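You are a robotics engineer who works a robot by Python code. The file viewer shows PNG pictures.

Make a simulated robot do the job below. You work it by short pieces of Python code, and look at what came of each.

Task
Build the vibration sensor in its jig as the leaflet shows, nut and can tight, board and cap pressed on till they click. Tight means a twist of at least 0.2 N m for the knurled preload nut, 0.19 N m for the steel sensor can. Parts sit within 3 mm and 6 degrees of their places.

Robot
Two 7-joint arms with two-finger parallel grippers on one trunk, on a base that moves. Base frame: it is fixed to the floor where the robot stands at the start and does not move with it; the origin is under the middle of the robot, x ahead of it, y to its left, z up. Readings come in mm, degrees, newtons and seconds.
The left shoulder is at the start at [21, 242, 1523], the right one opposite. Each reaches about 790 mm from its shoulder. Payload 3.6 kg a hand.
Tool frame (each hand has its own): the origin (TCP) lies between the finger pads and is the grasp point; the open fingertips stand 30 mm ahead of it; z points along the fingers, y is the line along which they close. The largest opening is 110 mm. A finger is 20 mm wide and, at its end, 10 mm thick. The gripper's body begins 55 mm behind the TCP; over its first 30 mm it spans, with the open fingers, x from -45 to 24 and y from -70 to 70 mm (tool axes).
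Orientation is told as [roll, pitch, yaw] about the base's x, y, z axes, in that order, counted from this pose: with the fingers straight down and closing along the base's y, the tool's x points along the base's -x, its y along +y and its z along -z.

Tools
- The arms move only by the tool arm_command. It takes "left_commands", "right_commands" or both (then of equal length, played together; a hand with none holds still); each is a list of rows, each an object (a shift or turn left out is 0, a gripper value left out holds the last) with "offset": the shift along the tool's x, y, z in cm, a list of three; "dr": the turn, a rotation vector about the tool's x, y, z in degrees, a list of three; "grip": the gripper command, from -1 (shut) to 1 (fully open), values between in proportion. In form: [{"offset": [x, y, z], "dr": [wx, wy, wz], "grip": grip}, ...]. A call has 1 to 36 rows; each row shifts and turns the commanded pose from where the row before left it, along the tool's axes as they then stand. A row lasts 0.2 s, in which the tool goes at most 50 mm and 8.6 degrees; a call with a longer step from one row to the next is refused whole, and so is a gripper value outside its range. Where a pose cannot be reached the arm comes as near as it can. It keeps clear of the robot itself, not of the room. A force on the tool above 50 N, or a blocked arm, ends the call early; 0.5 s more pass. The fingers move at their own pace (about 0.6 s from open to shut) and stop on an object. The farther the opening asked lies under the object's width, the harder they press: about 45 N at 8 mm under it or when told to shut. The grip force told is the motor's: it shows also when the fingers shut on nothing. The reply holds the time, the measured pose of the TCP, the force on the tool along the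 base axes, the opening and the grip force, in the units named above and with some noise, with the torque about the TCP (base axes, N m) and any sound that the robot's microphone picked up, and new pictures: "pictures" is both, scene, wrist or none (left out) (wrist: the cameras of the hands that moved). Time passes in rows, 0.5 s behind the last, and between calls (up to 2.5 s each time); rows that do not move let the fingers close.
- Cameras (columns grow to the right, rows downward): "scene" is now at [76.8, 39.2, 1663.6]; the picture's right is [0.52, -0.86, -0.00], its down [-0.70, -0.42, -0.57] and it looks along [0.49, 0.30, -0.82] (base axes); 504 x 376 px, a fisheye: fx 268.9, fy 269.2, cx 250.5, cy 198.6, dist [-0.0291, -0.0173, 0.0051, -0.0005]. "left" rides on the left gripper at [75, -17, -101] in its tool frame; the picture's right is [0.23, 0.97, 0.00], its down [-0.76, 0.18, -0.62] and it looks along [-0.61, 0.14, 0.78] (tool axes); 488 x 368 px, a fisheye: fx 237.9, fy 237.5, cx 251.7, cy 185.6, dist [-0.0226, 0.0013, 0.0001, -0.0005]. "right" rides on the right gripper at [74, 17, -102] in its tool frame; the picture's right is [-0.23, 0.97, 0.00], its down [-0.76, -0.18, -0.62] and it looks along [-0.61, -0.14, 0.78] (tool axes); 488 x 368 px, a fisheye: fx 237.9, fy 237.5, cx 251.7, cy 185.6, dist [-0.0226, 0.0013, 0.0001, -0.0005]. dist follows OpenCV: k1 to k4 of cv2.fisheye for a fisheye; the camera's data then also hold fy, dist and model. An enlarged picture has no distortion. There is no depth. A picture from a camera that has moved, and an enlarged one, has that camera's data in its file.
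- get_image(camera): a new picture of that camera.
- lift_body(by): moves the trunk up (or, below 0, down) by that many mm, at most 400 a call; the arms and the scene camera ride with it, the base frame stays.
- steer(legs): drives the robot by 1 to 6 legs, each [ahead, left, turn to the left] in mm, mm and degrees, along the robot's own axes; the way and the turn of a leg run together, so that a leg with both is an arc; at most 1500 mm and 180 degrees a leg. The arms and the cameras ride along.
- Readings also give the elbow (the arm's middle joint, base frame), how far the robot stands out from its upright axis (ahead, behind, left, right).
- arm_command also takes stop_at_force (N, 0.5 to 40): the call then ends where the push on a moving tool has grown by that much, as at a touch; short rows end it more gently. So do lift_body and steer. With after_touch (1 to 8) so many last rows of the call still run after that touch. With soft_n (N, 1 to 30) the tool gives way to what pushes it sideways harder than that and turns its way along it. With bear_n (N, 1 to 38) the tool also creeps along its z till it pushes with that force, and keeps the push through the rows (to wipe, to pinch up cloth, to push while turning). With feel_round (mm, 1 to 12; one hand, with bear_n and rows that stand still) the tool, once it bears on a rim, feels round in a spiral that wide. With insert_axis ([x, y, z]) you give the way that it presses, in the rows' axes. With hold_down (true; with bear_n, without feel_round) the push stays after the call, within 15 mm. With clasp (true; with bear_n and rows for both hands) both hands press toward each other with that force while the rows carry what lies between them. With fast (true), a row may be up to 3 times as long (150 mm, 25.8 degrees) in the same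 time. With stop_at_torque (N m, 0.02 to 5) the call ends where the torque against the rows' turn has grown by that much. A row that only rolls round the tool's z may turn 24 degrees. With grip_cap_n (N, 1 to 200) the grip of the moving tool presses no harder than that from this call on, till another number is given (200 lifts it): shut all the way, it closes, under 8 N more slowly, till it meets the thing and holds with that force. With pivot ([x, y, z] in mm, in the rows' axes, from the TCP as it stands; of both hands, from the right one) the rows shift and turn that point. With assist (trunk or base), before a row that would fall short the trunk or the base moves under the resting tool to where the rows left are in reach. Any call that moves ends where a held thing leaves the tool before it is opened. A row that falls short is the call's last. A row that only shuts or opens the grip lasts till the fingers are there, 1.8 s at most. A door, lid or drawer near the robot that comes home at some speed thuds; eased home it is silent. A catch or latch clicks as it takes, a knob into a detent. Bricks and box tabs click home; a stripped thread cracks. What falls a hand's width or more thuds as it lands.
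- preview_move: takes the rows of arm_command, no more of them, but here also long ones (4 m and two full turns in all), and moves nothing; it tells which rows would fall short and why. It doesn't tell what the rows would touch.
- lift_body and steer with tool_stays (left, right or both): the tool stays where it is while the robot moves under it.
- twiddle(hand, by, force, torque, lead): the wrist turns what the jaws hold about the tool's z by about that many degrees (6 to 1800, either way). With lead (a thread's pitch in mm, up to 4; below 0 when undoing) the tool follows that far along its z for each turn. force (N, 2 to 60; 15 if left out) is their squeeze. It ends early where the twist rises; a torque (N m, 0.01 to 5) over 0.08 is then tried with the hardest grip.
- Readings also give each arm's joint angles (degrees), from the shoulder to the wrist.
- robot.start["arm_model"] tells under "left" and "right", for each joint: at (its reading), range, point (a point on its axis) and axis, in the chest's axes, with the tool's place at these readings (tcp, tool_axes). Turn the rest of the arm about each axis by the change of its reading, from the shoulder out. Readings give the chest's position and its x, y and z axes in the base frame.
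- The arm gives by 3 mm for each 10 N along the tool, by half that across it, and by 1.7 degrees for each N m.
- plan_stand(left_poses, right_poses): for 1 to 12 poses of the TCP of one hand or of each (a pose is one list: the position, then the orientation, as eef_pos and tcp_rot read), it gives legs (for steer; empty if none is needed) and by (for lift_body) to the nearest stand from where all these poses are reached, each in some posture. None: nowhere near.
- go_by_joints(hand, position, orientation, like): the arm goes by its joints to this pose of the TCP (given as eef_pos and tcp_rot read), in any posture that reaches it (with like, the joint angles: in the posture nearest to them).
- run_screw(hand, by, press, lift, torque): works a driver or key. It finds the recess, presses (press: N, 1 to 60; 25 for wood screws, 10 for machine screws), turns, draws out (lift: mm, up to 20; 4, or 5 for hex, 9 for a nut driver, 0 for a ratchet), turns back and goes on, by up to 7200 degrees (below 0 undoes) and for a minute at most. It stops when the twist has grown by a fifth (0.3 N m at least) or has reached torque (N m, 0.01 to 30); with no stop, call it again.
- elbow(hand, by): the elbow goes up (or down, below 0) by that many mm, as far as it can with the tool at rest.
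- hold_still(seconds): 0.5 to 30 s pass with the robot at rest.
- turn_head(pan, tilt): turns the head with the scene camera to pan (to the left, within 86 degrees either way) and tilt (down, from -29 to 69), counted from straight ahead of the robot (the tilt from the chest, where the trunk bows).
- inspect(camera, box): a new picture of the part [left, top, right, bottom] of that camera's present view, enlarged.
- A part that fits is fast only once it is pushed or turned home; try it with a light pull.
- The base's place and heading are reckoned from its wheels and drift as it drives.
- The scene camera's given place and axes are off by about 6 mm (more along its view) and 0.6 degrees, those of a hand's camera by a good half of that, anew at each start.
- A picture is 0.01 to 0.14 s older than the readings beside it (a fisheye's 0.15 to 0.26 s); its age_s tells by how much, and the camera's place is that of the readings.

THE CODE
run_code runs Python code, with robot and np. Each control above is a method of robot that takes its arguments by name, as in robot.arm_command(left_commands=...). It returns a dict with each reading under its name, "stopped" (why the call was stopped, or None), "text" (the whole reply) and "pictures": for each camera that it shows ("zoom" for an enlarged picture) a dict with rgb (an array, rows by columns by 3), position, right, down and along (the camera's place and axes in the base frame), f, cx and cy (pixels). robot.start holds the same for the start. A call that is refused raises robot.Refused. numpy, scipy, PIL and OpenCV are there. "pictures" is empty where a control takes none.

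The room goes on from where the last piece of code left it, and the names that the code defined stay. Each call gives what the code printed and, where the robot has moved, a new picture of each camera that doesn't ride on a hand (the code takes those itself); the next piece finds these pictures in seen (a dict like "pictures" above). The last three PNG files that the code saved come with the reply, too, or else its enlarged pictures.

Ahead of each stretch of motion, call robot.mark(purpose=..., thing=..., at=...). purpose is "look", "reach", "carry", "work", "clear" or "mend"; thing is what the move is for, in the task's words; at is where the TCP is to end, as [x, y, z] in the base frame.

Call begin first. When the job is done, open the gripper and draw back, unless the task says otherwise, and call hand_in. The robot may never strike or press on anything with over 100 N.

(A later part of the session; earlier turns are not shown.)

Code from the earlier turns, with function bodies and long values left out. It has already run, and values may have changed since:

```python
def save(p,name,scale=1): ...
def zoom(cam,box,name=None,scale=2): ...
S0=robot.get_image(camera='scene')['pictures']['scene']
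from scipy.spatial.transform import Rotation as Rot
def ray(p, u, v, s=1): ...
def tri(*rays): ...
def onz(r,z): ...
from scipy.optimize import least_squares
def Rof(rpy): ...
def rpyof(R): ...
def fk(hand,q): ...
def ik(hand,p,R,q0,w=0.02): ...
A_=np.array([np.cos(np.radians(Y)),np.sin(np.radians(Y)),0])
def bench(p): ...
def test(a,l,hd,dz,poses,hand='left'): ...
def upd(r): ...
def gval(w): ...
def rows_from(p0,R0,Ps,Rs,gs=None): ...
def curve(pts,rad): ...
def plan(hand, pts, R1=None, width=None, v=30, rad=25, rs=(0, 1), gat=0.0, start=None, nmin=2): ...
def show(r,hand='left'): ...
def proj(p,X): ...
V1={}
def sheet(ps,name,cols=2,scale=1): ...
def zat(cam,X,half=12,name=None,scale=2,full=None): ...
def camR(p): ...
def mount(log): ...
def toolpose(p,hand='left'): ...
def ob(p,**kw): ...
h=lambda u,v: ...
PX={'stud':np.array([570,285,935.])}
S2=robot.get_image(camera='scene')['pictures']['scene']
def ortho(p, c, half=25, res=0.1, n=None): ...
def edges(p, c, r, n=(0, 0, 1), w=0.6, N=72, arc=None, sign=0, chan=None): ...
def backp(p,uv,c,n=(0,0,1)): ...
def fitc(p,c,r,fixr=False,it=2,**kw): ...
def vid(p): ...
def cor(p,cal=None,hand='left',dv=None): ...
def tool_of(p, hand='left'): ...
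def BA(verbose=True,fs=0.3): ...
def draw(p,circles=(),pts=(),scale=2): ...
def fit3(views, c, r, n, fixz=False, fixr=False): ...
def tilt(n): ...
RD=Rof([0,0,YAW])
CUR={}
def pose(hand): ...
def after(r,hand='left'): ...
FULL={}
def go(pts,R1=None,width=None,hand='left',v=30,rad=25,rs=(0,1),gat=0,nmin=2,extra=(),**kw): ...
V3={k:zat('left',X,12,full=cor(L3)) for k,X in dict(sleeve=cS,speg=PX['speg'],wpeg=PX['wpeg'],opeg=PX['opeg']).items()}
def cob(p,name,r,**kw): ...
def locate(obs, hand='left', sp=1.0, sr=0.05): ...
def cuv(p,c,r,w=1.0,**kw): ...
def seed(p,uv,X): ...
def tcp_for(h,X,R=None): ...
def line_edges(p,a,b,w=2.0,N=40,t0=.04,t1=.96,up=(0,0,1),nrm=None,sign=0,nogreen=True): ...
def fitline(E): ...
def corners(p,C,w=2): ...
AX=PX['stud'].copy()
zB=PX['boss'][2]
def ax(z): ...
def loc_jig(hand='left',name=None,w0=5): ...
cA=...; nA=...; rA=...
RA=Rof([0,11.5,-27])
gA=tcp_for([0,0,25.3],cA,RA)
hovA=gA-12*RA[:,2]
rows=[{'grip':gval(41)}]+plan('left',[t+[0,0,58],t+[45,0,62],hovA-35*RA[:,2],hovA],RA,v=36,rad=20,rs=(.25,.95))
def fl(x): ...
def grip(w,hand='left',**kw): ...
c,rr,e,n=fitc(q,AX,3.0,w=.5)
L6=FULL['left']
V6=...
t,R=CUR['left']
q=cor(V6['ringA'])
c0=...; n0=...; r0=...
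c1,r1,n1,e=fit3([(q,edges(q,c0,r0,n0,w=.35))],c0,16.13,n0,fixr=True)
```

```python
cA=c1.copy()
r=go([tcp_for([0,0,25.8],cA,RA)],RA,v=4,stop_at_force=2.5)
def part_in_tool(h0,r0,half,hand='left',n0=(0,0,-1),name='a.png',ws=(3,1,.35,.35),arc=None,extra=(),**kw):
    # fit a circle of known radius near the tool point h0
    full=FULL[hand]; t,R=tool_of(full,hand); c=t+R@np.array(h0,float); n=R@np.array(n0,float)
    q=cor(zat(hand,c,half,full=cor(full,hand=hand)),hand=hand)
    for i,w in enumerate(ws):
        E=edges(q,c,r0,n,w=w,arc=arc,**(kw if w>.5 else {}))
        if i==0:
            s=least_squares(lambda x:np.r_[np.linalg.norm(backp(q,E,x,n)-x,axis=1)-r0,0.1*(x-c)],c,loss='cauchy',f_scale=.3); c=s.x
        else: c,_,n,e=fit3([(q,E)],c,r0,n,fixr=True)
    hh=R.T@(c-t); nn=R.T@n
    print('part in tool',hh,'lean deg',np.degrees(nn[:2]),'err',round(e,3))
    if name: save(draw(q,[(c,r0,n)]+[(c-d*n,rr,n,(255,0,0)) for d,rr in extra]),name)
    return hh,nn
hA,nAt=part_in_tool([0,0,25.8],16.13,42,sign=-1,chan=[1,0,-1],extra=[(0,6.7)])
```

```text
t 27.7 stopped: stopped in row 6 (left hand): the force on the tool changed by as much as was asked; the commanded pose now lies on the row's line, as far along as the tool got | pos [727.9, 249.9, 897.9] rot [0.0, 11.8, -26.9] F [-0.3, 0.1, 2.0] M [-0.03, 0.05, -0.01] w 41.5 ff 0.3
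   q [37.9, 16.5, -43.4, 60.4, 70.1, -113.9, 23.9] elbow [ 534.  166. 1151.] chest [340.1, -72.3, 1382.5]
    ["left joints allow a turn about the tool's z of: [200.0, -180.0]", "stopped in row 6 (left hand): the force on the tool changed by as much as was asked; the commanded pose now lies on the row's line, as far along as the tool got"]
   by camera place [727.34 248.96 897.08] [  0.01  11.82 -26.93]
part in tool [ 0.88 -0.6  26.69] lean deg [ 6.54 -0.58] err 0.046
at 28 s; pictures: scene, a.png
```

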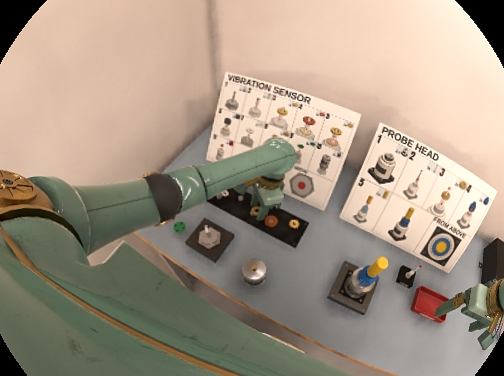

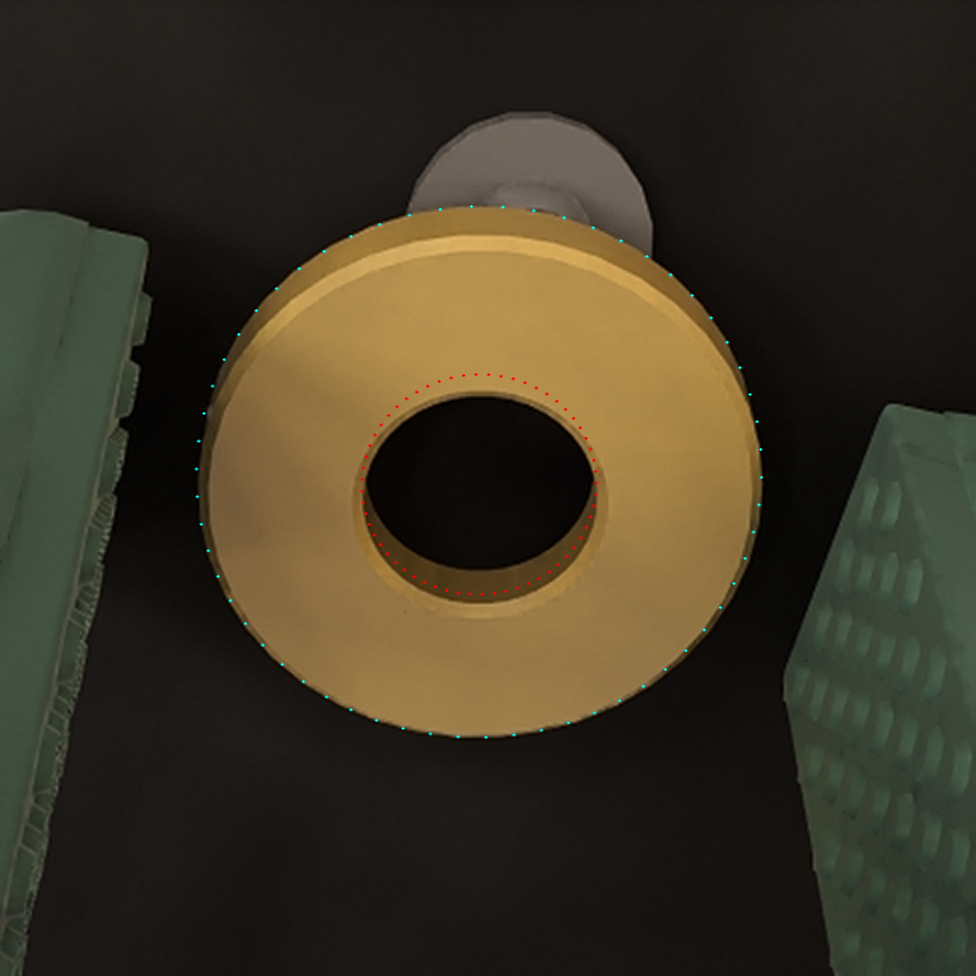

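```python
def fit_body(q,c,n,model,ws=(2.5,.8,.35,.35),fixn=False,skip=None):
    # model: list of (depth under c, radius, 'near'/'far'/'all', first-pass kwargs or None)
    c=np.array(c,float); n=np.array(n,float)
    for it,w in enumerate(ws):
        Rr=Rot.align_vectors([n],[[0,0,1]])[0]; d=Rr.inv().apply(q['position']-c); az=np.degrees(np.arctan2(d[1],d[0])); Es=[]
        for dep,rad,side,kw in model:
            if w>1 and kw is None: continue
            arc={'near':[az-75,az+75],'far':[az+95,az+265],'all':[0,355]}[side] if isinstance(side,str) else np.array(side)+az
            E=edges(q,c-dep*n,rad,n,w=w,arc=arc,**(kw or {}))
            if len(E): Es.append((dep,rad,E))
        def f(x):
            nn=n if (fixn or it==0) else np.array([x[3],x[4],1])/np.linalg.norm([x[3],x[4],1])
            return np.r_[np.concatenate([np.linalg.norm(backp(q,E,x[:3]-dep*nn,nn)-(x[:3]-dep*nn),axis=1)-rad for dep,rad,E in Es]),0.003*(x[:3]-c)]
        s=least_squares(f,[*c,n[0]/n[2],n[1]/n[2]],loss='cauchy',f_scale=.3 if it==0 else .05); c=s.x[:3]
        if not(fixn or it==0): n=np.array([s.x[3],s.x[4],1]); n/=np.linalg.norm(n)
    k=0; per=[]
    for dep,rad,E in Es: per.append(round(float(np.median(s.fun[k:k+len(E)])),2)); k+=len(E)
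    return c,n,float(np.median(abs(s.fun))),per
def held(h0,model,half,hand='left',n0=(0,0,-1),name='a.png',**kw):
    full=FULL[hand]; t,R=tool_of(full,hand); c=t+R@np.array(h0,float)
    q=cor(zat(hand,c,half,full=cor(full,hand=hand)),hand=hand)
    c,n,e,per=fit_body(q,c,R@np.array(n0,float),model,**kw); hh=R.T@(c-t); nn=R.T@n
    print('part in tool',hh,'lean deg',np.degrees(np.arcsin(nn[:2])),'err',round(e,3),per,'world',c)
    if name: save(draw(q,[(c-d*n,rr,n) for d,rr,_,_ in model]),name)
    return hh,nn
YO=dict(sign=-1,chan=[1,0,-1]); YI=dict(sign=1,chan=[1,0,-1])
M_RING=[(0,16.13,'far',YO),(3.5,16.13,'near',YO),(0,6.65,'near',YI),(3.5,6.65,[125,235],YI),(0,16.13,'near',None),(0,6.65,'far',None)]
robot.mark(purpose='reach',thing='first brass-coloured ring',at=fl(CUR['left'][0]))
grip(0,grip_cap_n=25)
hA,nAt=held([0,0,26],M_RING,42)
```

```text
t 28.6 stopped: None | pos [728.0, 249.8, 898.0] rot [0.0, 11.8, -26.9] F [0.4, -0.4, 1.4] M [-0.01, 0.04, -0.04] w 30.2 ff 22.6
   q [38.0, 16.5, -43.4, 60.4, 70.2, -114.0, 23.9] elbow [ 534.  166. 1151.] chest [340.2, -72.4, 1382.5]
    ['left_mean force: [-0.15, -0.26, 1.28]', 'right_mean force: [-0.05, -0.05, 0.12]', "left joints allow a turn about the tool's z of: [200.0, -180.0]"]
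   by camera place [727.46 248.88 897.14] [ -0.01  11.86 -26.91]
part in tool [ 0.52  0.   25.66] lean deg [-0.01  0.02] err 0.048 [-0.01, 0.01, 0.01, -0.08, -0.06, 0.05] world [722.3  251.5  872.13]
at 29 s; pictures: scene, a.png
```

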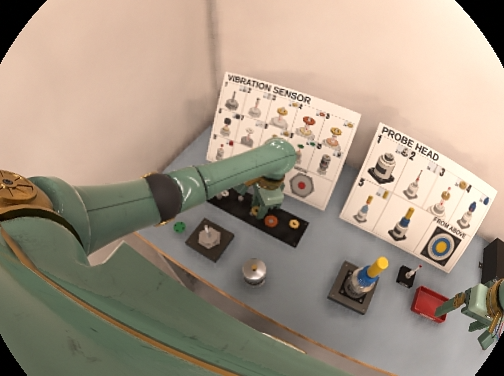

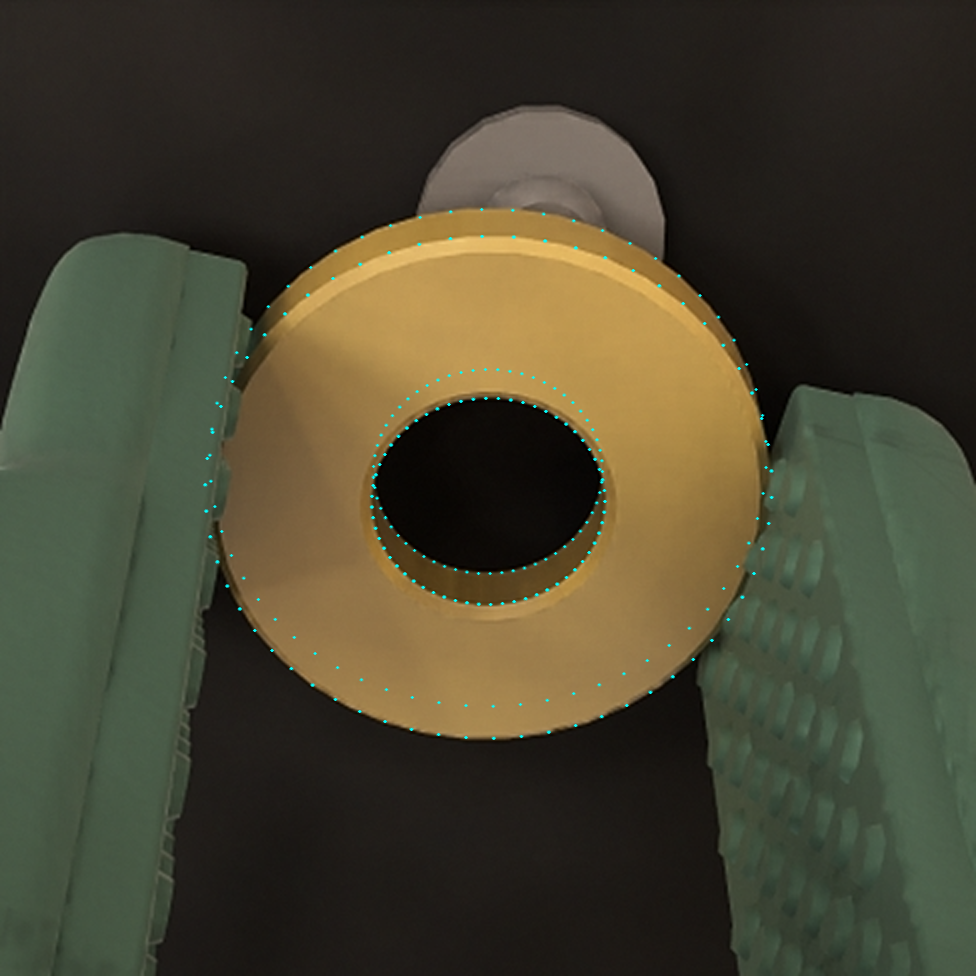

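```python
def stud_from(q,z=None,r=3.03,w=1.5):
    c,rr,e,n=fitc(q,AX,r,fixr=True,w=w); c,rr,e,n=fitc(q,c,r,w=.3); print('stud top',c,round(rr,2),round(e,3)); return c
t=CUR['left'][0]; R=CUR['left'][1]
hAb=hA+[0,0,4]
T=tcp_for(hAb,AX+[0,0,3])
robot.mark(purpose='carry',thing='first brass-coloured ring',at=fl(tcp_for(hAb,ax(zB))))
r=go([t+[0,0,60],T+A_*45+[0,0,16],T+[0,0,14],T],RD,rad=35,v=36,rs=(.15,.85))
loc_jig()
hA,nAt=held(hA,M_RING,42); hAb=hA+[0,0,4]; t,R=CUR['left']
print('ring bottom minus stud',t+R@hAb-AX)
q=cor(zat('left',AX,14,full=cor(FULL['left']))); save(draw(q,[(AX,3.03)]),'b.png')
```

```text
t 31.0 stopped: None | pos [568.7, 281.1, 971.0] rot [-0.1, -0.1, 12.7] F [0.6, -0.4, -1.0] M [0.03, -0.01, 0.04] w 30.2 ff 22.7
   q [4.2, 44.5, -24.7, 117.8, 81.4, -118.6, 76.5] elbow [ 374.  309. 1151.] chest [340.3, -72.2, 1382.1]
    ["left joints allow a turn about the tool's z of: [250.0, -100.0]"]
   by camera place [567.01 282.62 971.8 ] [ 0.13  0.03 12.82]
jig fit: shift [-0.29 -0.57  0.24 -0.01 -0.04 -0.13] n [60, 47, 29, 60] p80 0.14 tool [566.86 281.88 972.08] [ 0.11 -0.   12.69]
part in tool [ 0.39 -0.02 25.77] lean deg [-0.15 -0.03] err 0.046 [0.0, -0.0, 0.04, -0.06, -0.03, 0.05] world [566.48 281.82 946.31]
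ring bottom minus stud [-1.47 -0.46  3.37]
at 31 s; pictures: scene, a.png, b.png
```

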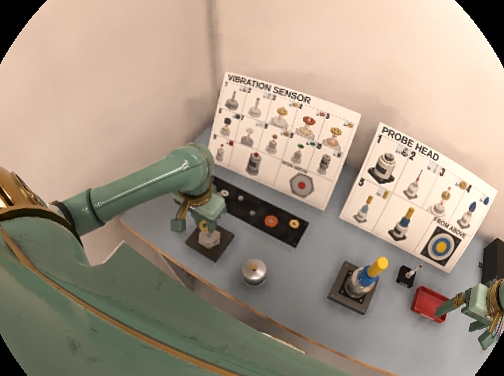

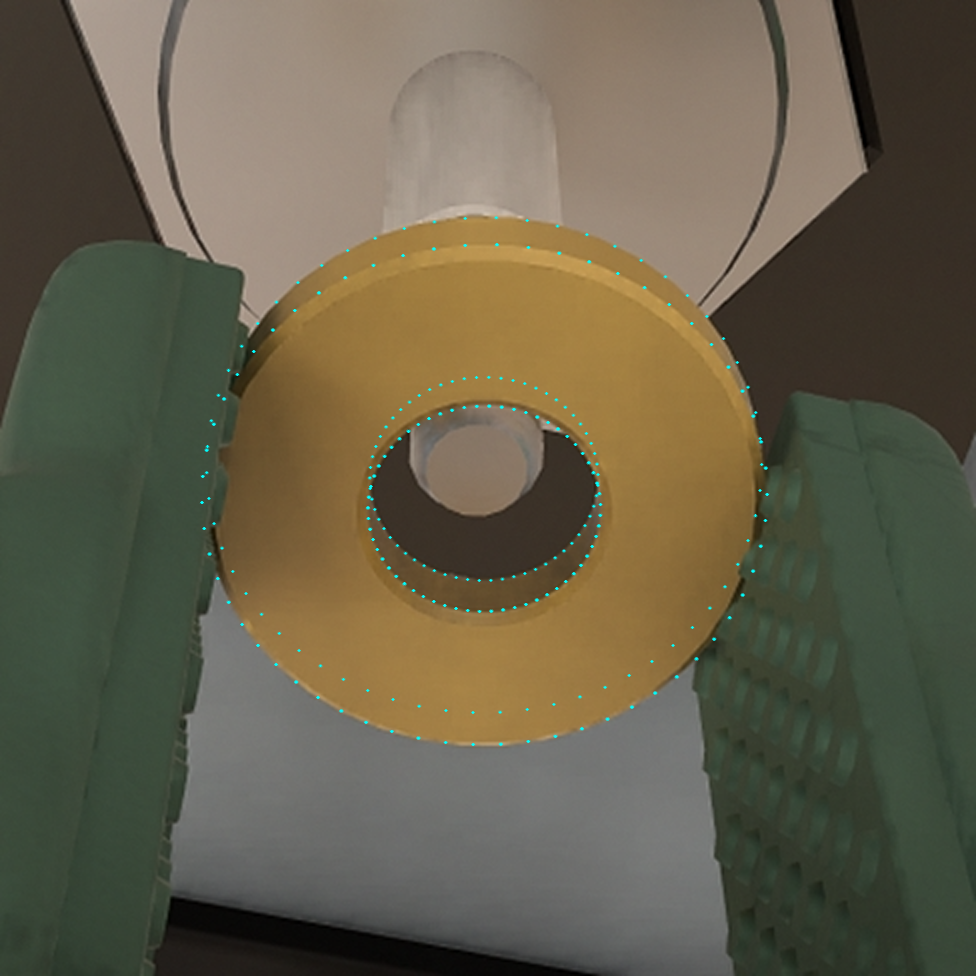

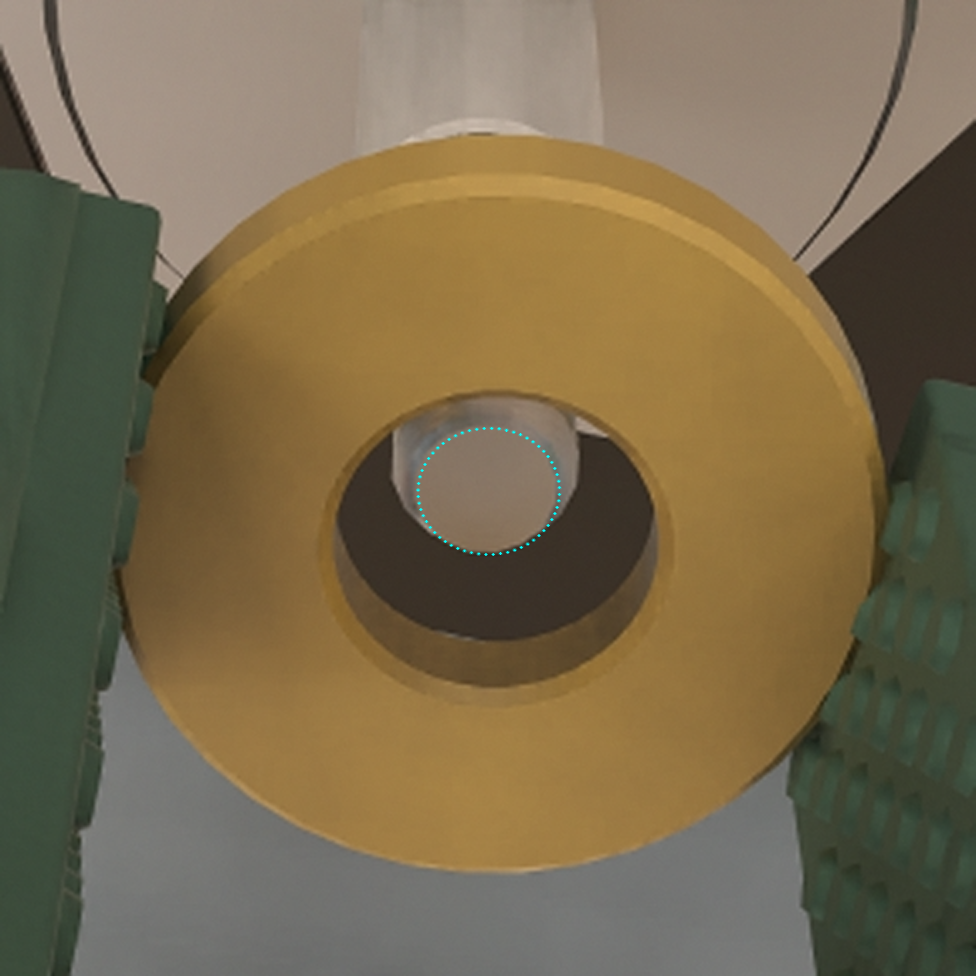

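```python
def off(hb,z=None):
    t,R=CUR['left']; d=t+R@hb-ax(0 if z is None else z); print('OFFSET from axis / height',d); return d
r=go([tcp_for(hAb,ax(AX[2]-3)),tcp_for(hAb,ax(917.5))],RD,v=9,rad=3)
loc_jig(); d=off(hAb,914)
if np.hypot(*d[:2])<1.3 and d[2]>0.5:
    r=go([tcp_for(hAb,ax(914)),tcp_for(hAb,ax(zB-.5))],RD,v=5,rad=1,stop_at_force=4)
    loc_jig(); d=off(hAb,zB)
held(hA,M_RING,60)
```

```text
t 32.1 stopped: None | pos [569.2, 282.5, 945.6] rot [-0.1, -0.1, 12.7] F [0.7, -0.6, -0.7] M [0.0, -0.01, 0.0] w 30.2 ff 22.1
   q [3.1, 42.3, -25.2, 113.6, 76.0, -113.9, 71.4] elbow [ 370.  297. 1143.] chest [340.1, -72.2, 1382.1]
    ["left joints allow a turn about the tool's z of: [250.0, -130.0]"]
   by camera place [569.25 282.94 945.86] [-0.01  0.11 12.8 ]
jig fit: shift [-1.15 -0.25  1.22 -0.03  0.03 -0.12] n [60, 49, 25, 60] p80 0.13 tool [568.11 282.49 947.02] [-0.03  0.14 12.69]
OFFSET from axis / height [-0.29  0.06  3.25]
t 34.6 stopped: stopped in row 10 (left hand): the force on the tool changed by as much as was asked; the commanded pose now lies on the row's line, as far along as the tool got | pos [569.0, 283.0, 919.1] rot [0.1, -0.4, 13.3] F [0.2, 0.4, 0.4] M [-0.03, -0.02, -0.02] w 30.2 ff 22.0
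   q [1.9, 40.4, -26.0, 109.5, 70.1, -108.3, 67.2] elbow [ 358.  289. 1134.] chest [339.9, -72.3, 1382.1]
    ["left joints allow a turn about the tool's z of: [250.0, -140.0]", "stopped in row 10 (left hand): the force on the tool changed by as much as was asked; the commanded pose now lies on the row's line, as far along as the tool got"]
   by camera place [568.97 282.88 918.2 ] [ 0.29 -0.39 13.16]
jig fit: shift [-1.2  -0.08 -0.95 -0.02  0.11 -0.03] n [60, 42, 34, 60] p80 0.16 tool [567.59 282.73 917.11] [ 0.3  -0.28 13.12]
OFFSET from axis / height [-0.63  0.51  2.73]
part in tool [-1.43 -0.   29.23] lean deg [ 3.89 -3.85] err 0.105 [-0.01, 0.0, 0.04, 0.02, -0.01, 0.01] world [569.08 283.23 887.88]
at 35 s; pictures: scene, a.png
```

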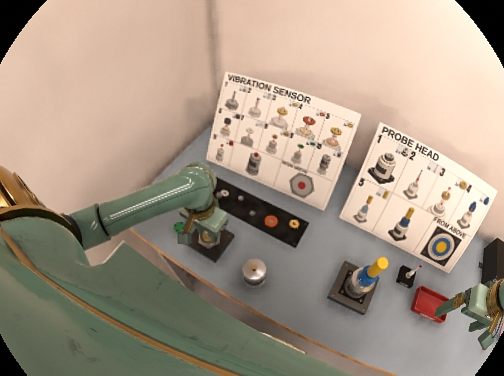

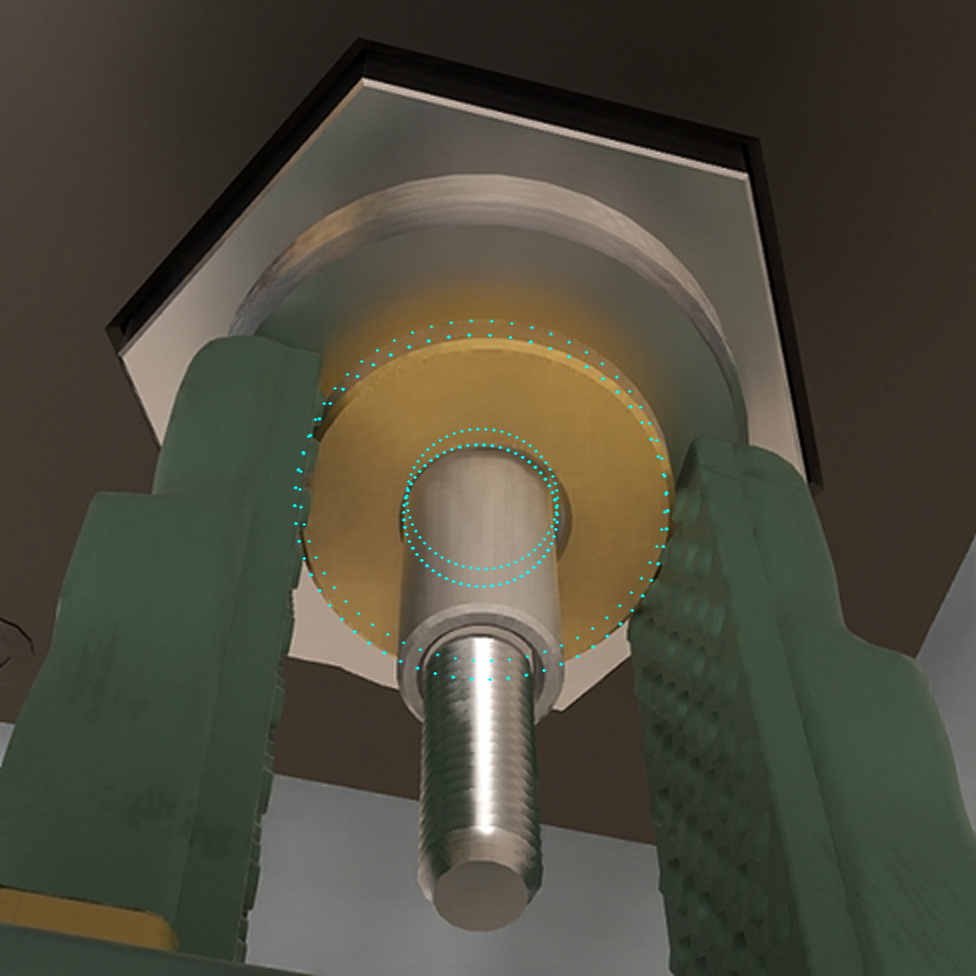

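```python
robot.mark(purpose='clear',thing='first brass-coloured ring',at=fl(CUR['left'][0]))
grip(48); loc_jig()
q=cor(zat('left',ax(905),60,full=cor(FULL['left'])))
AX[:2]=stud_from(q)[:2]
for z in(zB+3,zB+4,zB+5,zB+6): print(z,fitc(q,ax(z),16.13,fixr=True,w=.8,arc=[130,260])[0]-ax(z))
save(draw(q,[(AX,3.0),(ax(zB+29),6.25),(ax(zB+4),16.13)]),'a.png')
zat('scene',ax(895),12,'b.png')
q=cor(V3['opeg'])
M_OR=[(0,18.1,'far',YO),(1.2,18.1,'near',YO)]
for th in (1,1.5,2):
    M_OR[1]=(th,18.1,'near',YO); print(th,fit_body(q,PX['opeg'],[0,0,1],M_OR,fixn=True))
```

```text
t 35.3 stopped: None | pos [569.3, 282.9, 918.8] rot [0.1, -0.3, 13.2] F [-0.4, 0.3, -0.1] M [0.04, 0.01, -0.04] w 48.2 ff 0.1
   q [1.9, 40.4, -26.1, 109.4, 70.1, -108.3, 67.1] elbow [ 364.  291. 1136.] chest [340.3, -72.3, 1382.1]
    ['left_mean force: [-0.05, 0.53, 1.47]', 'right_mean force: [-0.27, 0.22, 0.06]', "left joints allow a turn about the tool's z of: [250.0, -140.0]"]
   by camera place [569.2  282.84 917.94] [ 0.28 -0.34 13.15]
jig fit: shift [-1.56  0.34 -0.62 -0.08  0.09 -0.  ] n [60, 37, 45, 52] p80 0.15 tool [567.46 283.03 917.16] [ 0.23 -0.24 13.15]
stud top [567.69 281.75 938.94] 3.02 0.02
887.6080106329648 [0.14 0.28 0.  ]
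888.6080106329648 [0.3  0.96 0.  ]
889.6080106329648 [-0.06  0.74  0.  ]
890.6080106329648 [-0.43  0.53  0.  ]
1 (array([724.69, 197.74, 871.03]), array([0., 0., 1.]), 0.044433922783522206, [0.0, -0.0])
1.5 (array([725.14, 197.28, 870.11]), array([0., 0., 1.]), 0.04709941565412201, [0.03, -0.01])
2 (array([725.59, 196.85, 869.18]), array([0., 0., 1.]), 0.048545428467843266, [0.02, 0.01])
at 35 s; pictures: scene, a.png, b.png
```

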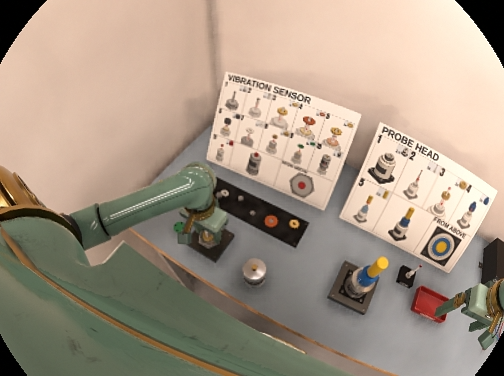

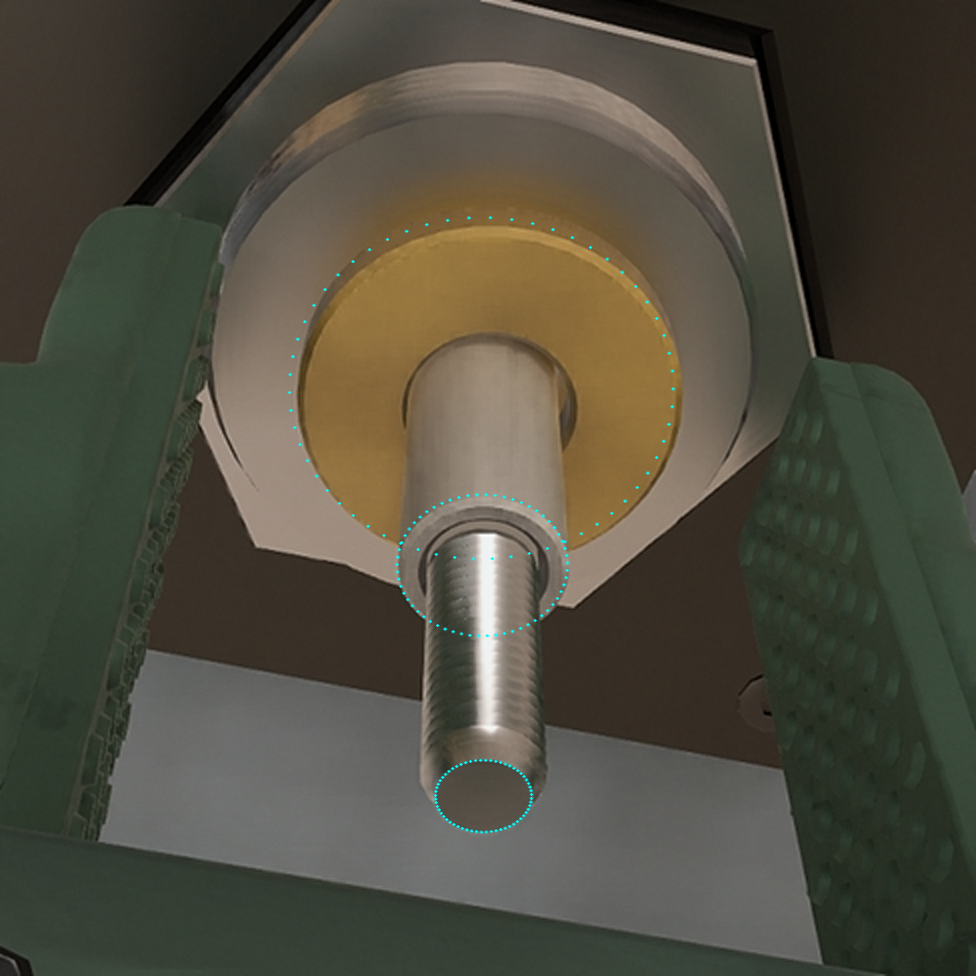

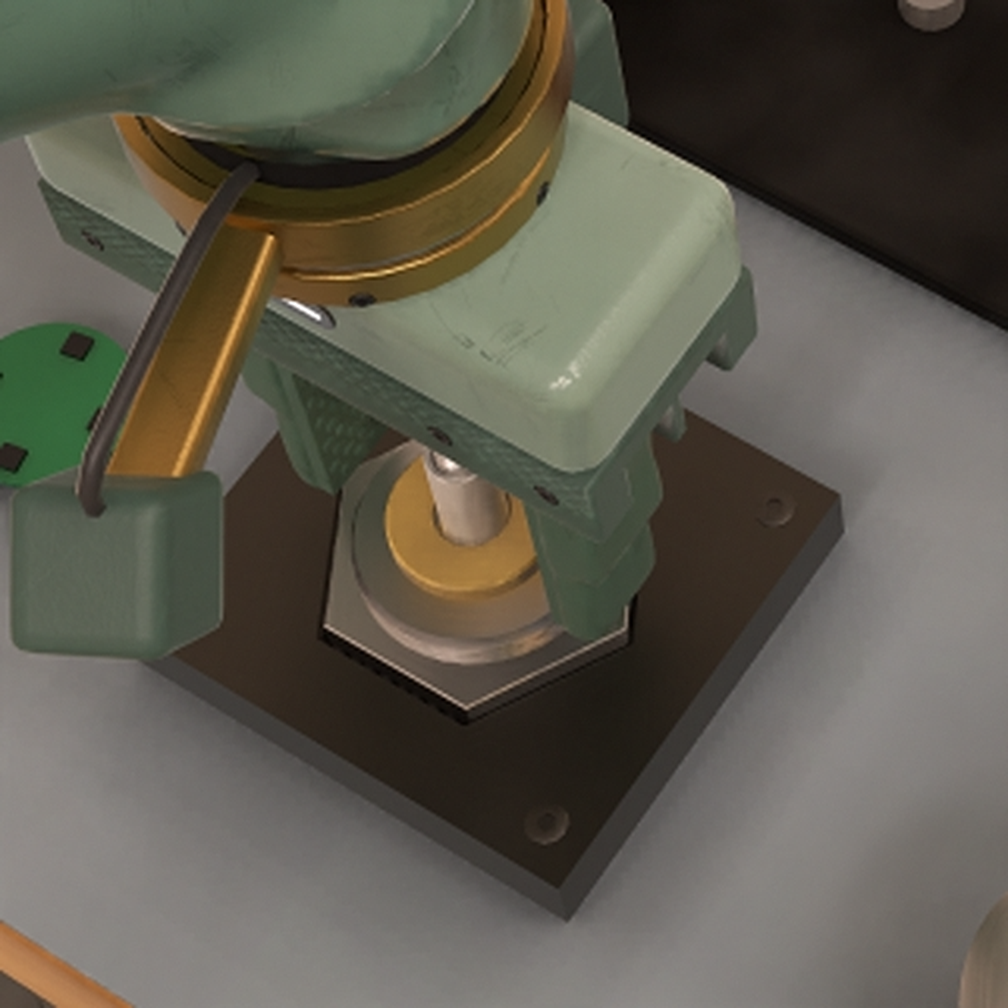

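```python
zB=885.2
cO=np.array([724.2,198.2,872.2]); gO=tcp_for([0,0,26.5],cO)
t=CUR['left'][0]; top=np.array([t[0],t[1],982])
robot.mark(purpose='reach',thing='orange disc',at=fl(gO))
r=go([top,(top+gO)/2*[1,1,0]+[0,0,978],gO+[0,0,45],gO+[0,0,10]],RD,v=36,rad=25)
M_OR=[(0,18.15,'far',YO),(1.0,18.15,'near',YO)]
hO,nO=held([0,0,36.5],M_OR,46,fixn=True,ws=(4,1,.35,.35))
```

```text
t 38.1 stopped: None | pos [726.3, 197.7, 911.5] rot [-0.1, -0.1, 12.7] F [0.1, -0.1, 0.5] M [0.02, -0.01, 0.01] w 48.2 ff 0.0
   q [29.7, 17.4, -39.4, 77.5, 65.7, -109.9, 67.2] elbow [ 500.  172. 1125.] chest [340.3, -72.3, 1381.9]
    ["left joints allow a turn about the tool's z of: [240.0, -130.0]"]
   by camera place [726.26 197.21 911.3 ] [ 0.05 -0.14 12.79]
part in tool [ 2.6   2.41 36.72] lean deg [ 0. -0.] err 0.036 [-0.0, -0.01] world [723.27 199.03 874.58]
at 38 s; pictures: scene, a.png
```

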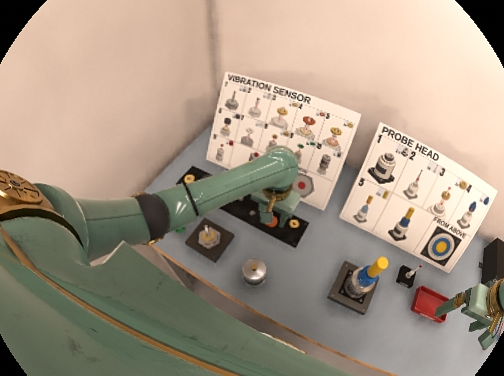

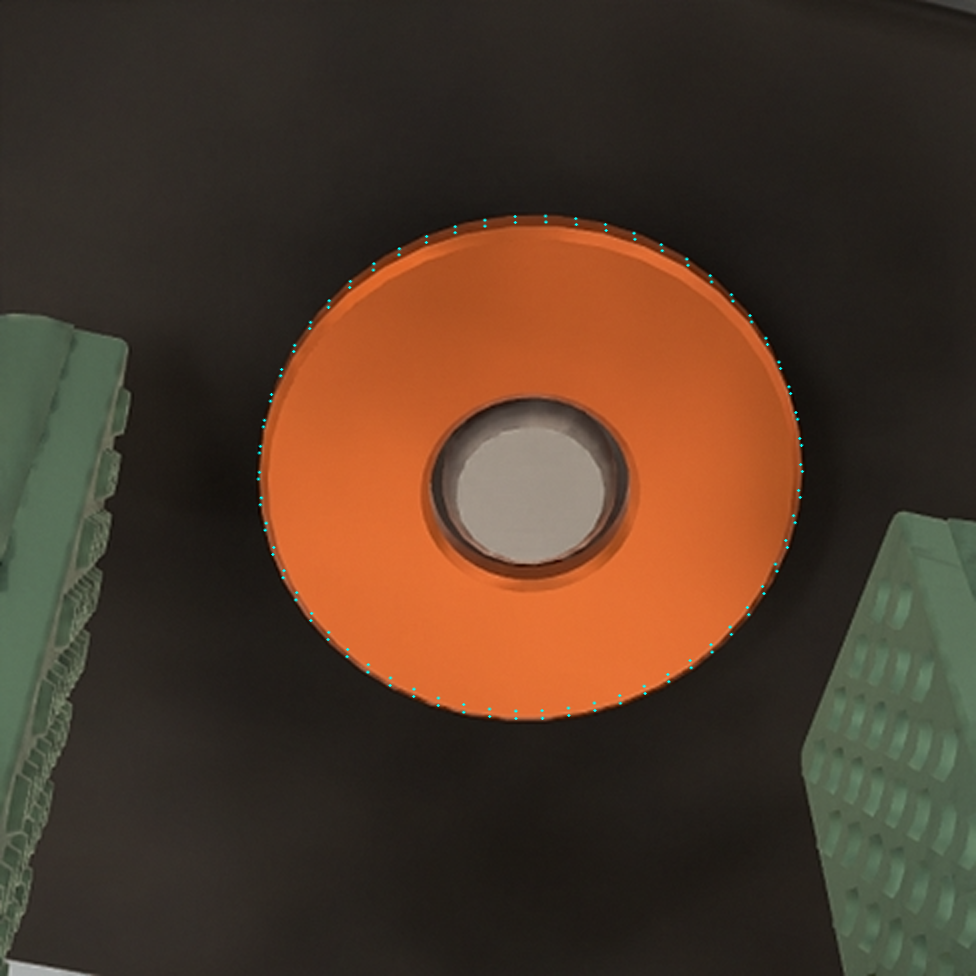

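```python
M_OR=[(0,18.15,'far',YO),(1.5,18.15,'near',YO)]
hO,nO=held(hO,M_OR,46,fixn=True,name=None)
def to_hold(hnow,hwant,R1=None,hand='left',**kw):
    t,R=CUR[hand]; R1=RD if R1 is None else R1
    return go([t+R@hnow-R1@np.array(hwant,float)],R1,hand=hand,**kw)
to_hold(hO,[0,0,26.5],v=6)
hO,nO=held([0,0,26.5],M_OR,46,fixn=True,name=None)
if abs(hO[1])<1.2 and 24<hO[2]<28.2:
    grip(0,grip_cap_n=25)
    hO,nO=held(hO,M_OR,46)
```

```text
part in tool [ 2.26  2.52 37.19] lean deg [ 0. -0.] err 0.024 [0.01, -0.0] world [723.58 199.22 874.11]
t 38.8 stopped: None | pos [724.2, 199.7, 900.3] rot [-0.2, 0.0, 12.9] F [0.3, 0.2, 0.0] M [0.02, -0.03, -0.01] w 48.2 ff 0.2
   q [29.1, 17.6, -39.7, 76.1, 64.2, -107.1, 65.3] elbow [ 494.  173. 1123.] chest [340.3, -72.3, 1381.9]
    ["left joints allow a turn about the tool's z of: [240.0, -130.0]"]
   by camera place [722.71 201.03 899.71] [-0.03 -0.09 12.77]
part in tool [ 0.6   0.18 26.8 ] lean deg [-0.  0.] err 0.024 [0.0, -0.01] world [722.12 201.06 872.91]
t 39.9 stopped: None | pos [723.6, 200.1, 900.3] rot [-0.2, 0.0, 12.9] F [1.1, 0.6, 0.2] M [-0.02, 0.01, -0.02] w 34.7 ff 21.8
   q [29.2, 17.5, -39.7, 76.0, 64.3, -107.3, 65.4] elbow [ 496.  175. 1125.] chest [340.4, -72.2, 1381.9]
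    ['left_mean force: [-0.15, -0.07, 0.17]', 'right_mean force: [0.03, -0.11, -0.31]', "left joints allow a turn about the tool's z of: [240.0, -130.0]"]
   by camera place [723.28 198.29 900.2 ] [-0.04 -0.09 12.83]
part in tool [-0.75  0.2  26.27] lean deg [ 1.39 -1.33] err 0.025 [-0.01, 0.0] world [724.   198.64 873.94]
at 40 s; pictures: scene, a.png
```

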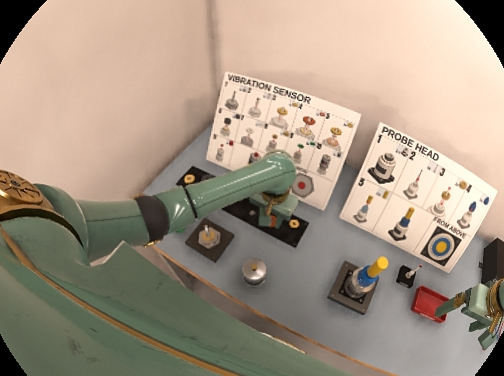

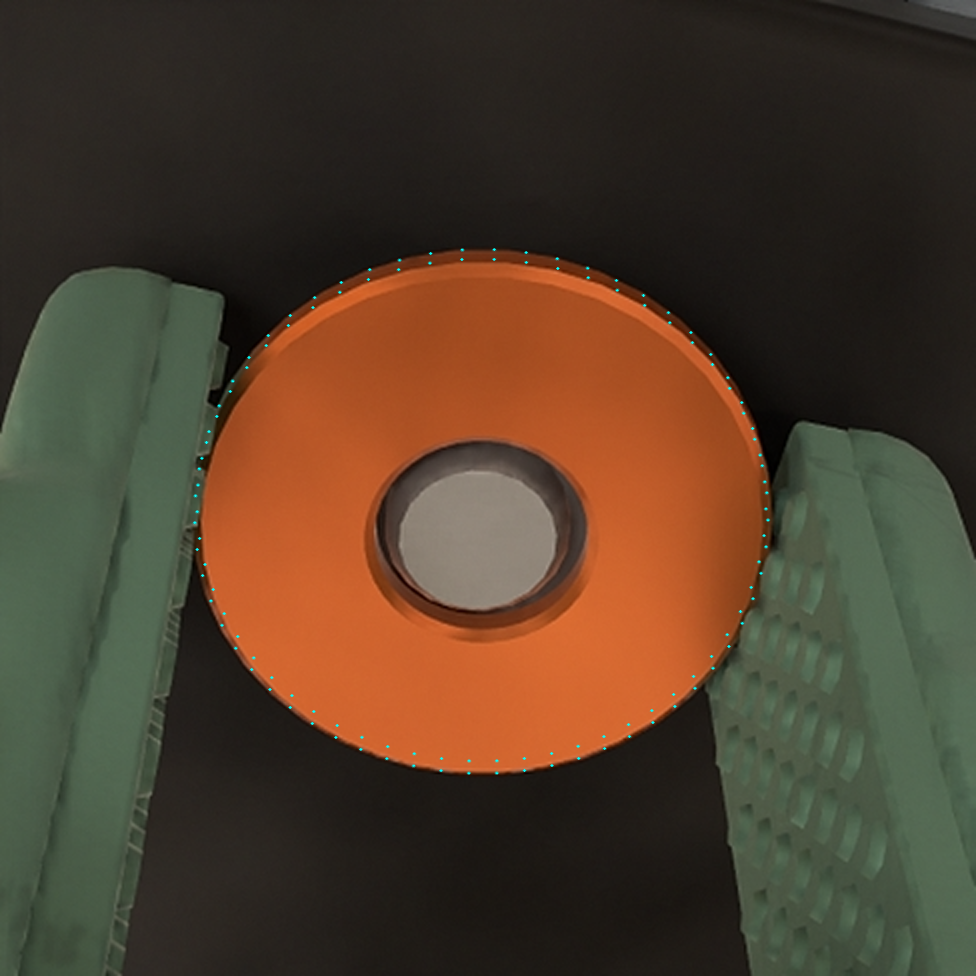

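```python
M_OR=[(0,18.15,'far',YO),(1.8,18.15,'near',YO),(0,6.65,'near',None),(1.8,6.65,[125,235],None)]
hO,nO=held(hO,M_OR[:2],46,fixn=True,name=None)
R=CUR['left'][1]; t=cO-R@hO; CUR['left']=(t,R)
hOb=hO+[0,0,2.3]; T=tcp_for(hOb,AX+[0,0,3])
robot.mark(purpose='carry',thing='orange disc',at=fl(tcp_for(hOb,ax(zB+4.5))))
r=go([t+[0,0,60],T+(t-T)*[.3,.3,0]+[0,0,16],T+[0,0,14],T],RD,rad=35,v=36)
loc_jig()
OO=dict(sign=-1,chan=[1,-1,0]); OI=dict(sign=1,chan=[1,-1,0])
M_OR=[(0,18.15,'far',OO),(1.8,18.15,'near',OO),(0,6.65,'near',OI),(1.8,6.65,[125,235],OI)]
hO,nO=held(hO,M_OR,46); hOb=hO+[0,0,2.3]; d=off(hOb,AX[2])
```

```text
part in tool [-0.34  0.16 25.33] lean deg [-0. -0.] err 0.056 [0.0, -0.01] world [723.62 198.51 874.88]
t 42.4 stopped: None | pos [567.1, 283.7, 972.2] rot [-0.2, 0.1, 12.9] F [0.4, -0.7, -1.0] M [0.0, 0.01, -0.03] w 34.7 ff 22.3
   q [3.6, 44.5, -23.8, 118.0, 81.5, -118.8, 76.1] elbow [ 369.  305. 1151.] chest [340.3, -72.2, 1381.7]
    ["left joints allow a turn about the tool's z of: [250.0, -100.0]"]
   by camera place [567.37 283.25 972.62] [ 0.03 -0.01 12.73]
jig fit: shift [-2.14  0.64  1.61 -0.   -0.01 -0.06] n [60, 46, 33, 60] p80 0.16 tool [565.29 283.83 974.24] [ 0.02 -0.02 12.67]
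part in tool [-1.21  0.36 26.93] lean deg [ 2.22 -0.77] err 0.058 [-0.08, -0.01, 0.04, 0.06] world [566.4  284.46 947.31]
OFFSET from axis / height [-1.29  2.71  6.08]
at 42 s; pictures: scene, a.png
```

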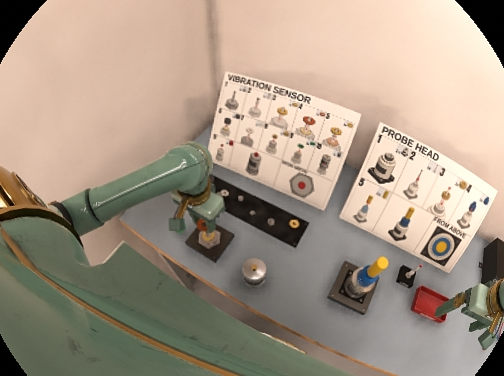

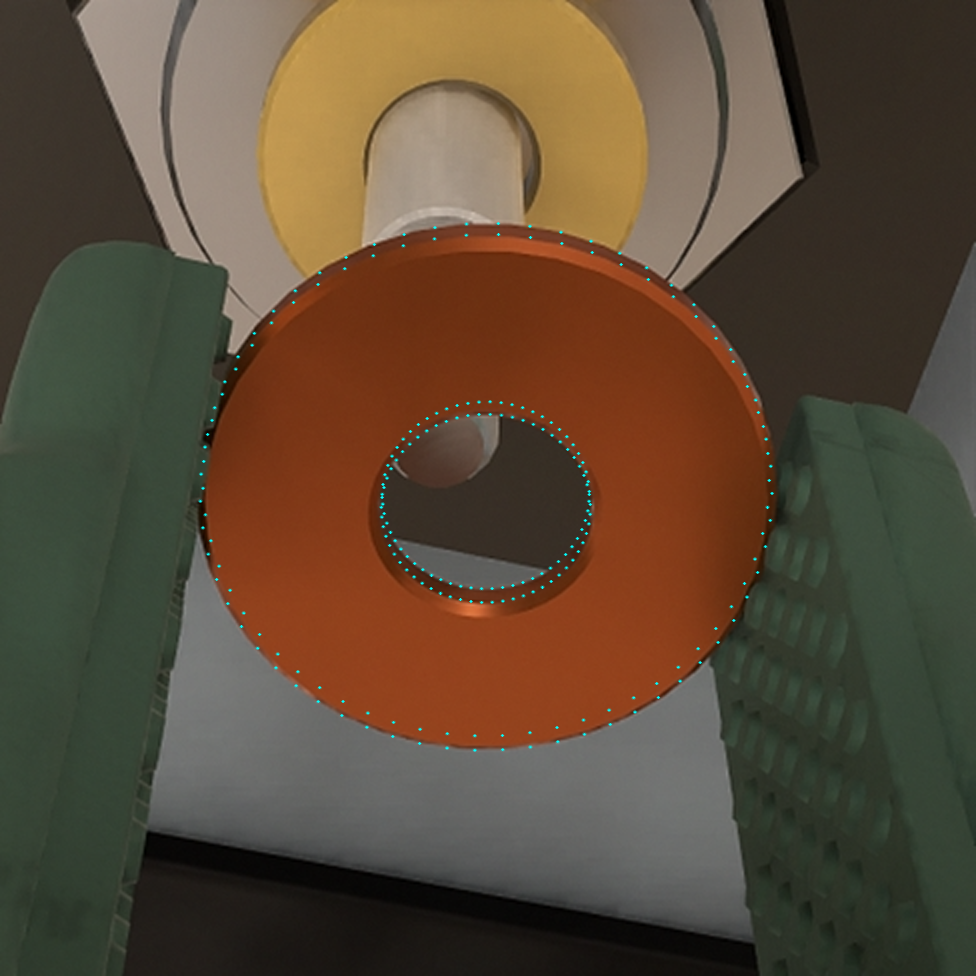

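```python
hO=np.array([-0.95,0.3,26.5]); hOb=hO+[0,0,2.3]
r=go([tcp_for(hOb,ax(AX[2]+1.5)),tcp_for(hOb,ax(917.5))],RD,v=8,rad=2)
loc_jig(); d=off(hOb,914.5)
q=cor(zat('left',AX,14,full=cor(FULL['left']))); c=stud_from(q)
if np.hypot(*d[:2])<1.5 and d[2]>0.5:
    r=go([tcp_for(hOb,ax(915)),tcp_for(hOb,ax(zB+4.5))],RD,v=5,rad=1,stop_at_force=4)
    loc_jig(); d=off(hOb,zB+4.5)
q=cor(zat('left',ax(905),60,'a.png',full=cor(FULL['left'])))
```

```text
t 44.1 stopped: None | pos [567.4, 281.0, 943.3] rot [-0.2, 0.0, 12.9] F [-0.4, 0.1, -0.3] M [0.0, 0.02, 0.0] w 34.7 ff 22.0
   q [2.6, 41.8, -24.9, 113.8, 75.4, -114.0, 71.4] elbow [ 363.  295. 1141.] chest [340.1, -72.2, 1381.7]
    ["left joints allow a turn about the tool's z of: [250.0, -130.0]"]
   by camera place [568.39 280.2  944.02] [-0.04 -0.1  12.83]
jig fit: shift [-1.47  0.67 -0.97 -0.03  0.13 -0.13] n [60, 46, 26, 60] p80 0.14 tool [566.75 280.67 942.88] [-0.04  0.04 12.7 ]
OFFSET from axis / height [-0.09 -0.6  -0.43]
stud top [567.74 281.9  938.94] 3.03 0.019
at 44 s; pictures: scene, a.png
```

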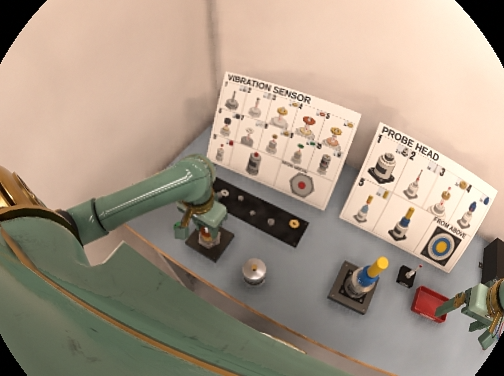

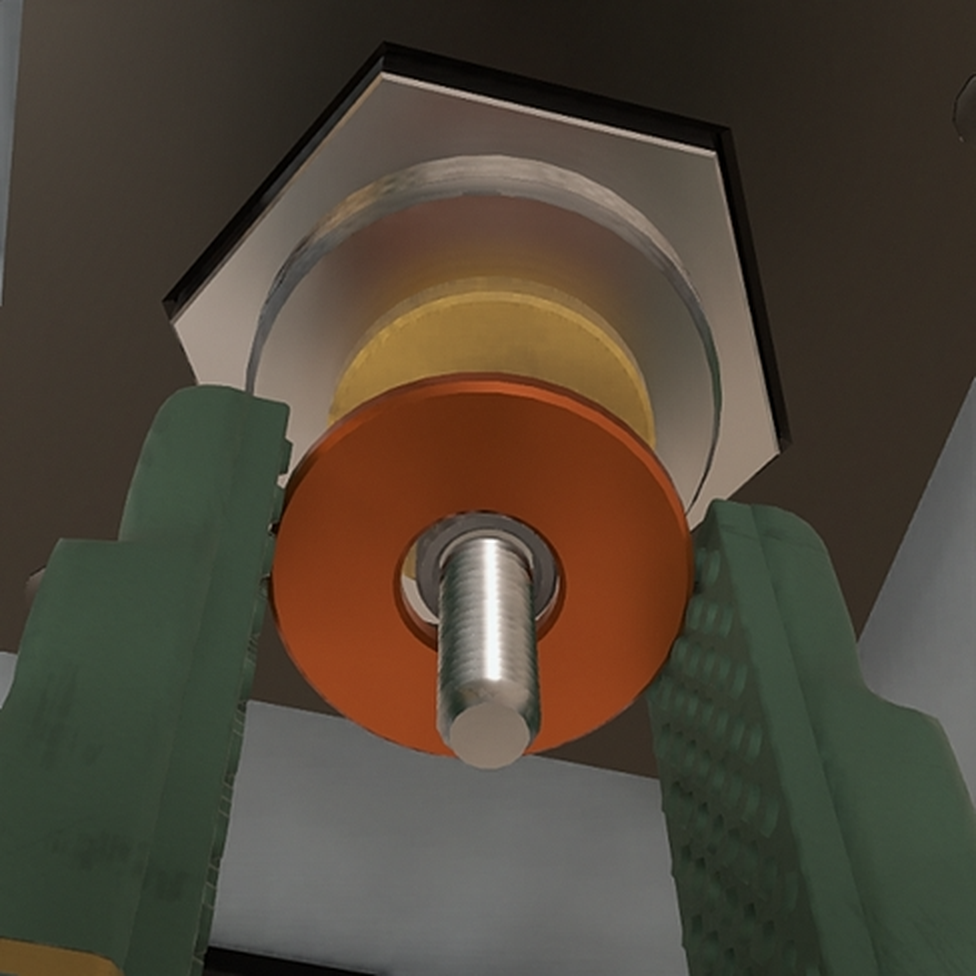

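```python
AX[:2]=c[:2]
r=go([tcp_for(hOb,ax(913.5)),tcp_for(hOb,ax(zB+4.5))],RD,v=5,rad=.3,stop_at_force=4)
loc_jig(); d=off(hOb,zB+4.5)
if d[2]<3.5:
    robot.mark(purpose='clear',thing='orange disc',at=fl(CUR['left'][0]))
    grip(46); loc_jig()
q=cor(zat('left',ax(905),60,full=cor(FULL['left']))); AX[:2]=stud_from(q)[:2]
print(fit_body(q,ax(zB+7),[0,0,1],[(0,18.15,[95,150,210,265],OO),(1.8,18.15,'near',OO)],fixn=True))
save(draw(q,[(AX,3.0),(ax(zB+7),18.15)]),'a.png')
print(fit_body(cor(V3['ringB']),[659.3,483.8,874.5],[0,0,1],M_RING[:2],fixn=True),fit_body(cor(V1['ringB']),[659.3,483.8,874.5],[0,0,1],M_RING[:2],fixn=True))
```

```text
t 46.0 stopped: None | pos [569.7, 281.3, 919.9] rot [-0.2, 0.0, 12.9] F [-0.5, -0.1, -0.3] M [-0.02, 0.0, -0.01] w 34.7 ff 21.8
   q [1.7, 40.1, -25.6, 109.9, 70.7, -109.2, 67.1] elbow [ 362.  288. 1136.] chest [340.3, -72.2, 1381.7]
    ["left joints allow a turn about the tool's z of: [250.0, -130.0]"]
   by camera place [568.07 280.91 921.14] [ 0.1  -0.08 12.73]
jig fit: shift [-1.28  0.19 -2.13 -0.04  0.07  0.01] n [60, 41, 38, 60] p80 0.17 tool [566.65 281.03 918.9 ] [ 0.08 -0.   12.74]
OFFSET from axis / height [-0.24 -0.33  0.4 ]
t 46.6 stopped: None | pos [569.8, 281.4, 919.7] rot [-0.2, 0.0, 12.9] F [-0.2, 0.1, 0.3] M [-0.03, 0.0, 0.0] w 46.0 ff 0.1
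   q [1.8, 40.1, -25.6, 109.8, 70.7, -109.2, 67.0] elbow [ 362.  288. 1136.] chest [340.2, -72.2, 1381.7]
    ['left_mean force: [0.0, -0.15, 0.14]', 'right_mean force: [0.06, 0.01, 0.02]', "left joints allow a turn about the tool's z of: [250.0, -130.0]"]
   by camera place [568.26 281.   920.83] [ 0.1  -0.08 12.73]
jig fit: shift [-1.16  0.39 -2.66 -0.06  0.1  -0.  ] n [60, 39, 40, 45] p80 0.16 tool [566.93 281.28 918.03] [ 0.06  0.03 12.72]
stud top [567.68 281.69 938.94] 3.02 0.018
(array([568.38, 282.29, 889.87]), array([0., 0., 1.]), 0.04671685956987304, [0.01, 0.01])
(array([659.16, 482.04, 875.33]), array([0., 0., 1.]), 0.030814706160452232, [0.02, -0.01]) (array([658.71, 482.8 , 876.07]), array([0., 0., 1.]), 0.021748563405324717, [-0.0, 0.0])
at 47 s; pictures: scene, a.png
```

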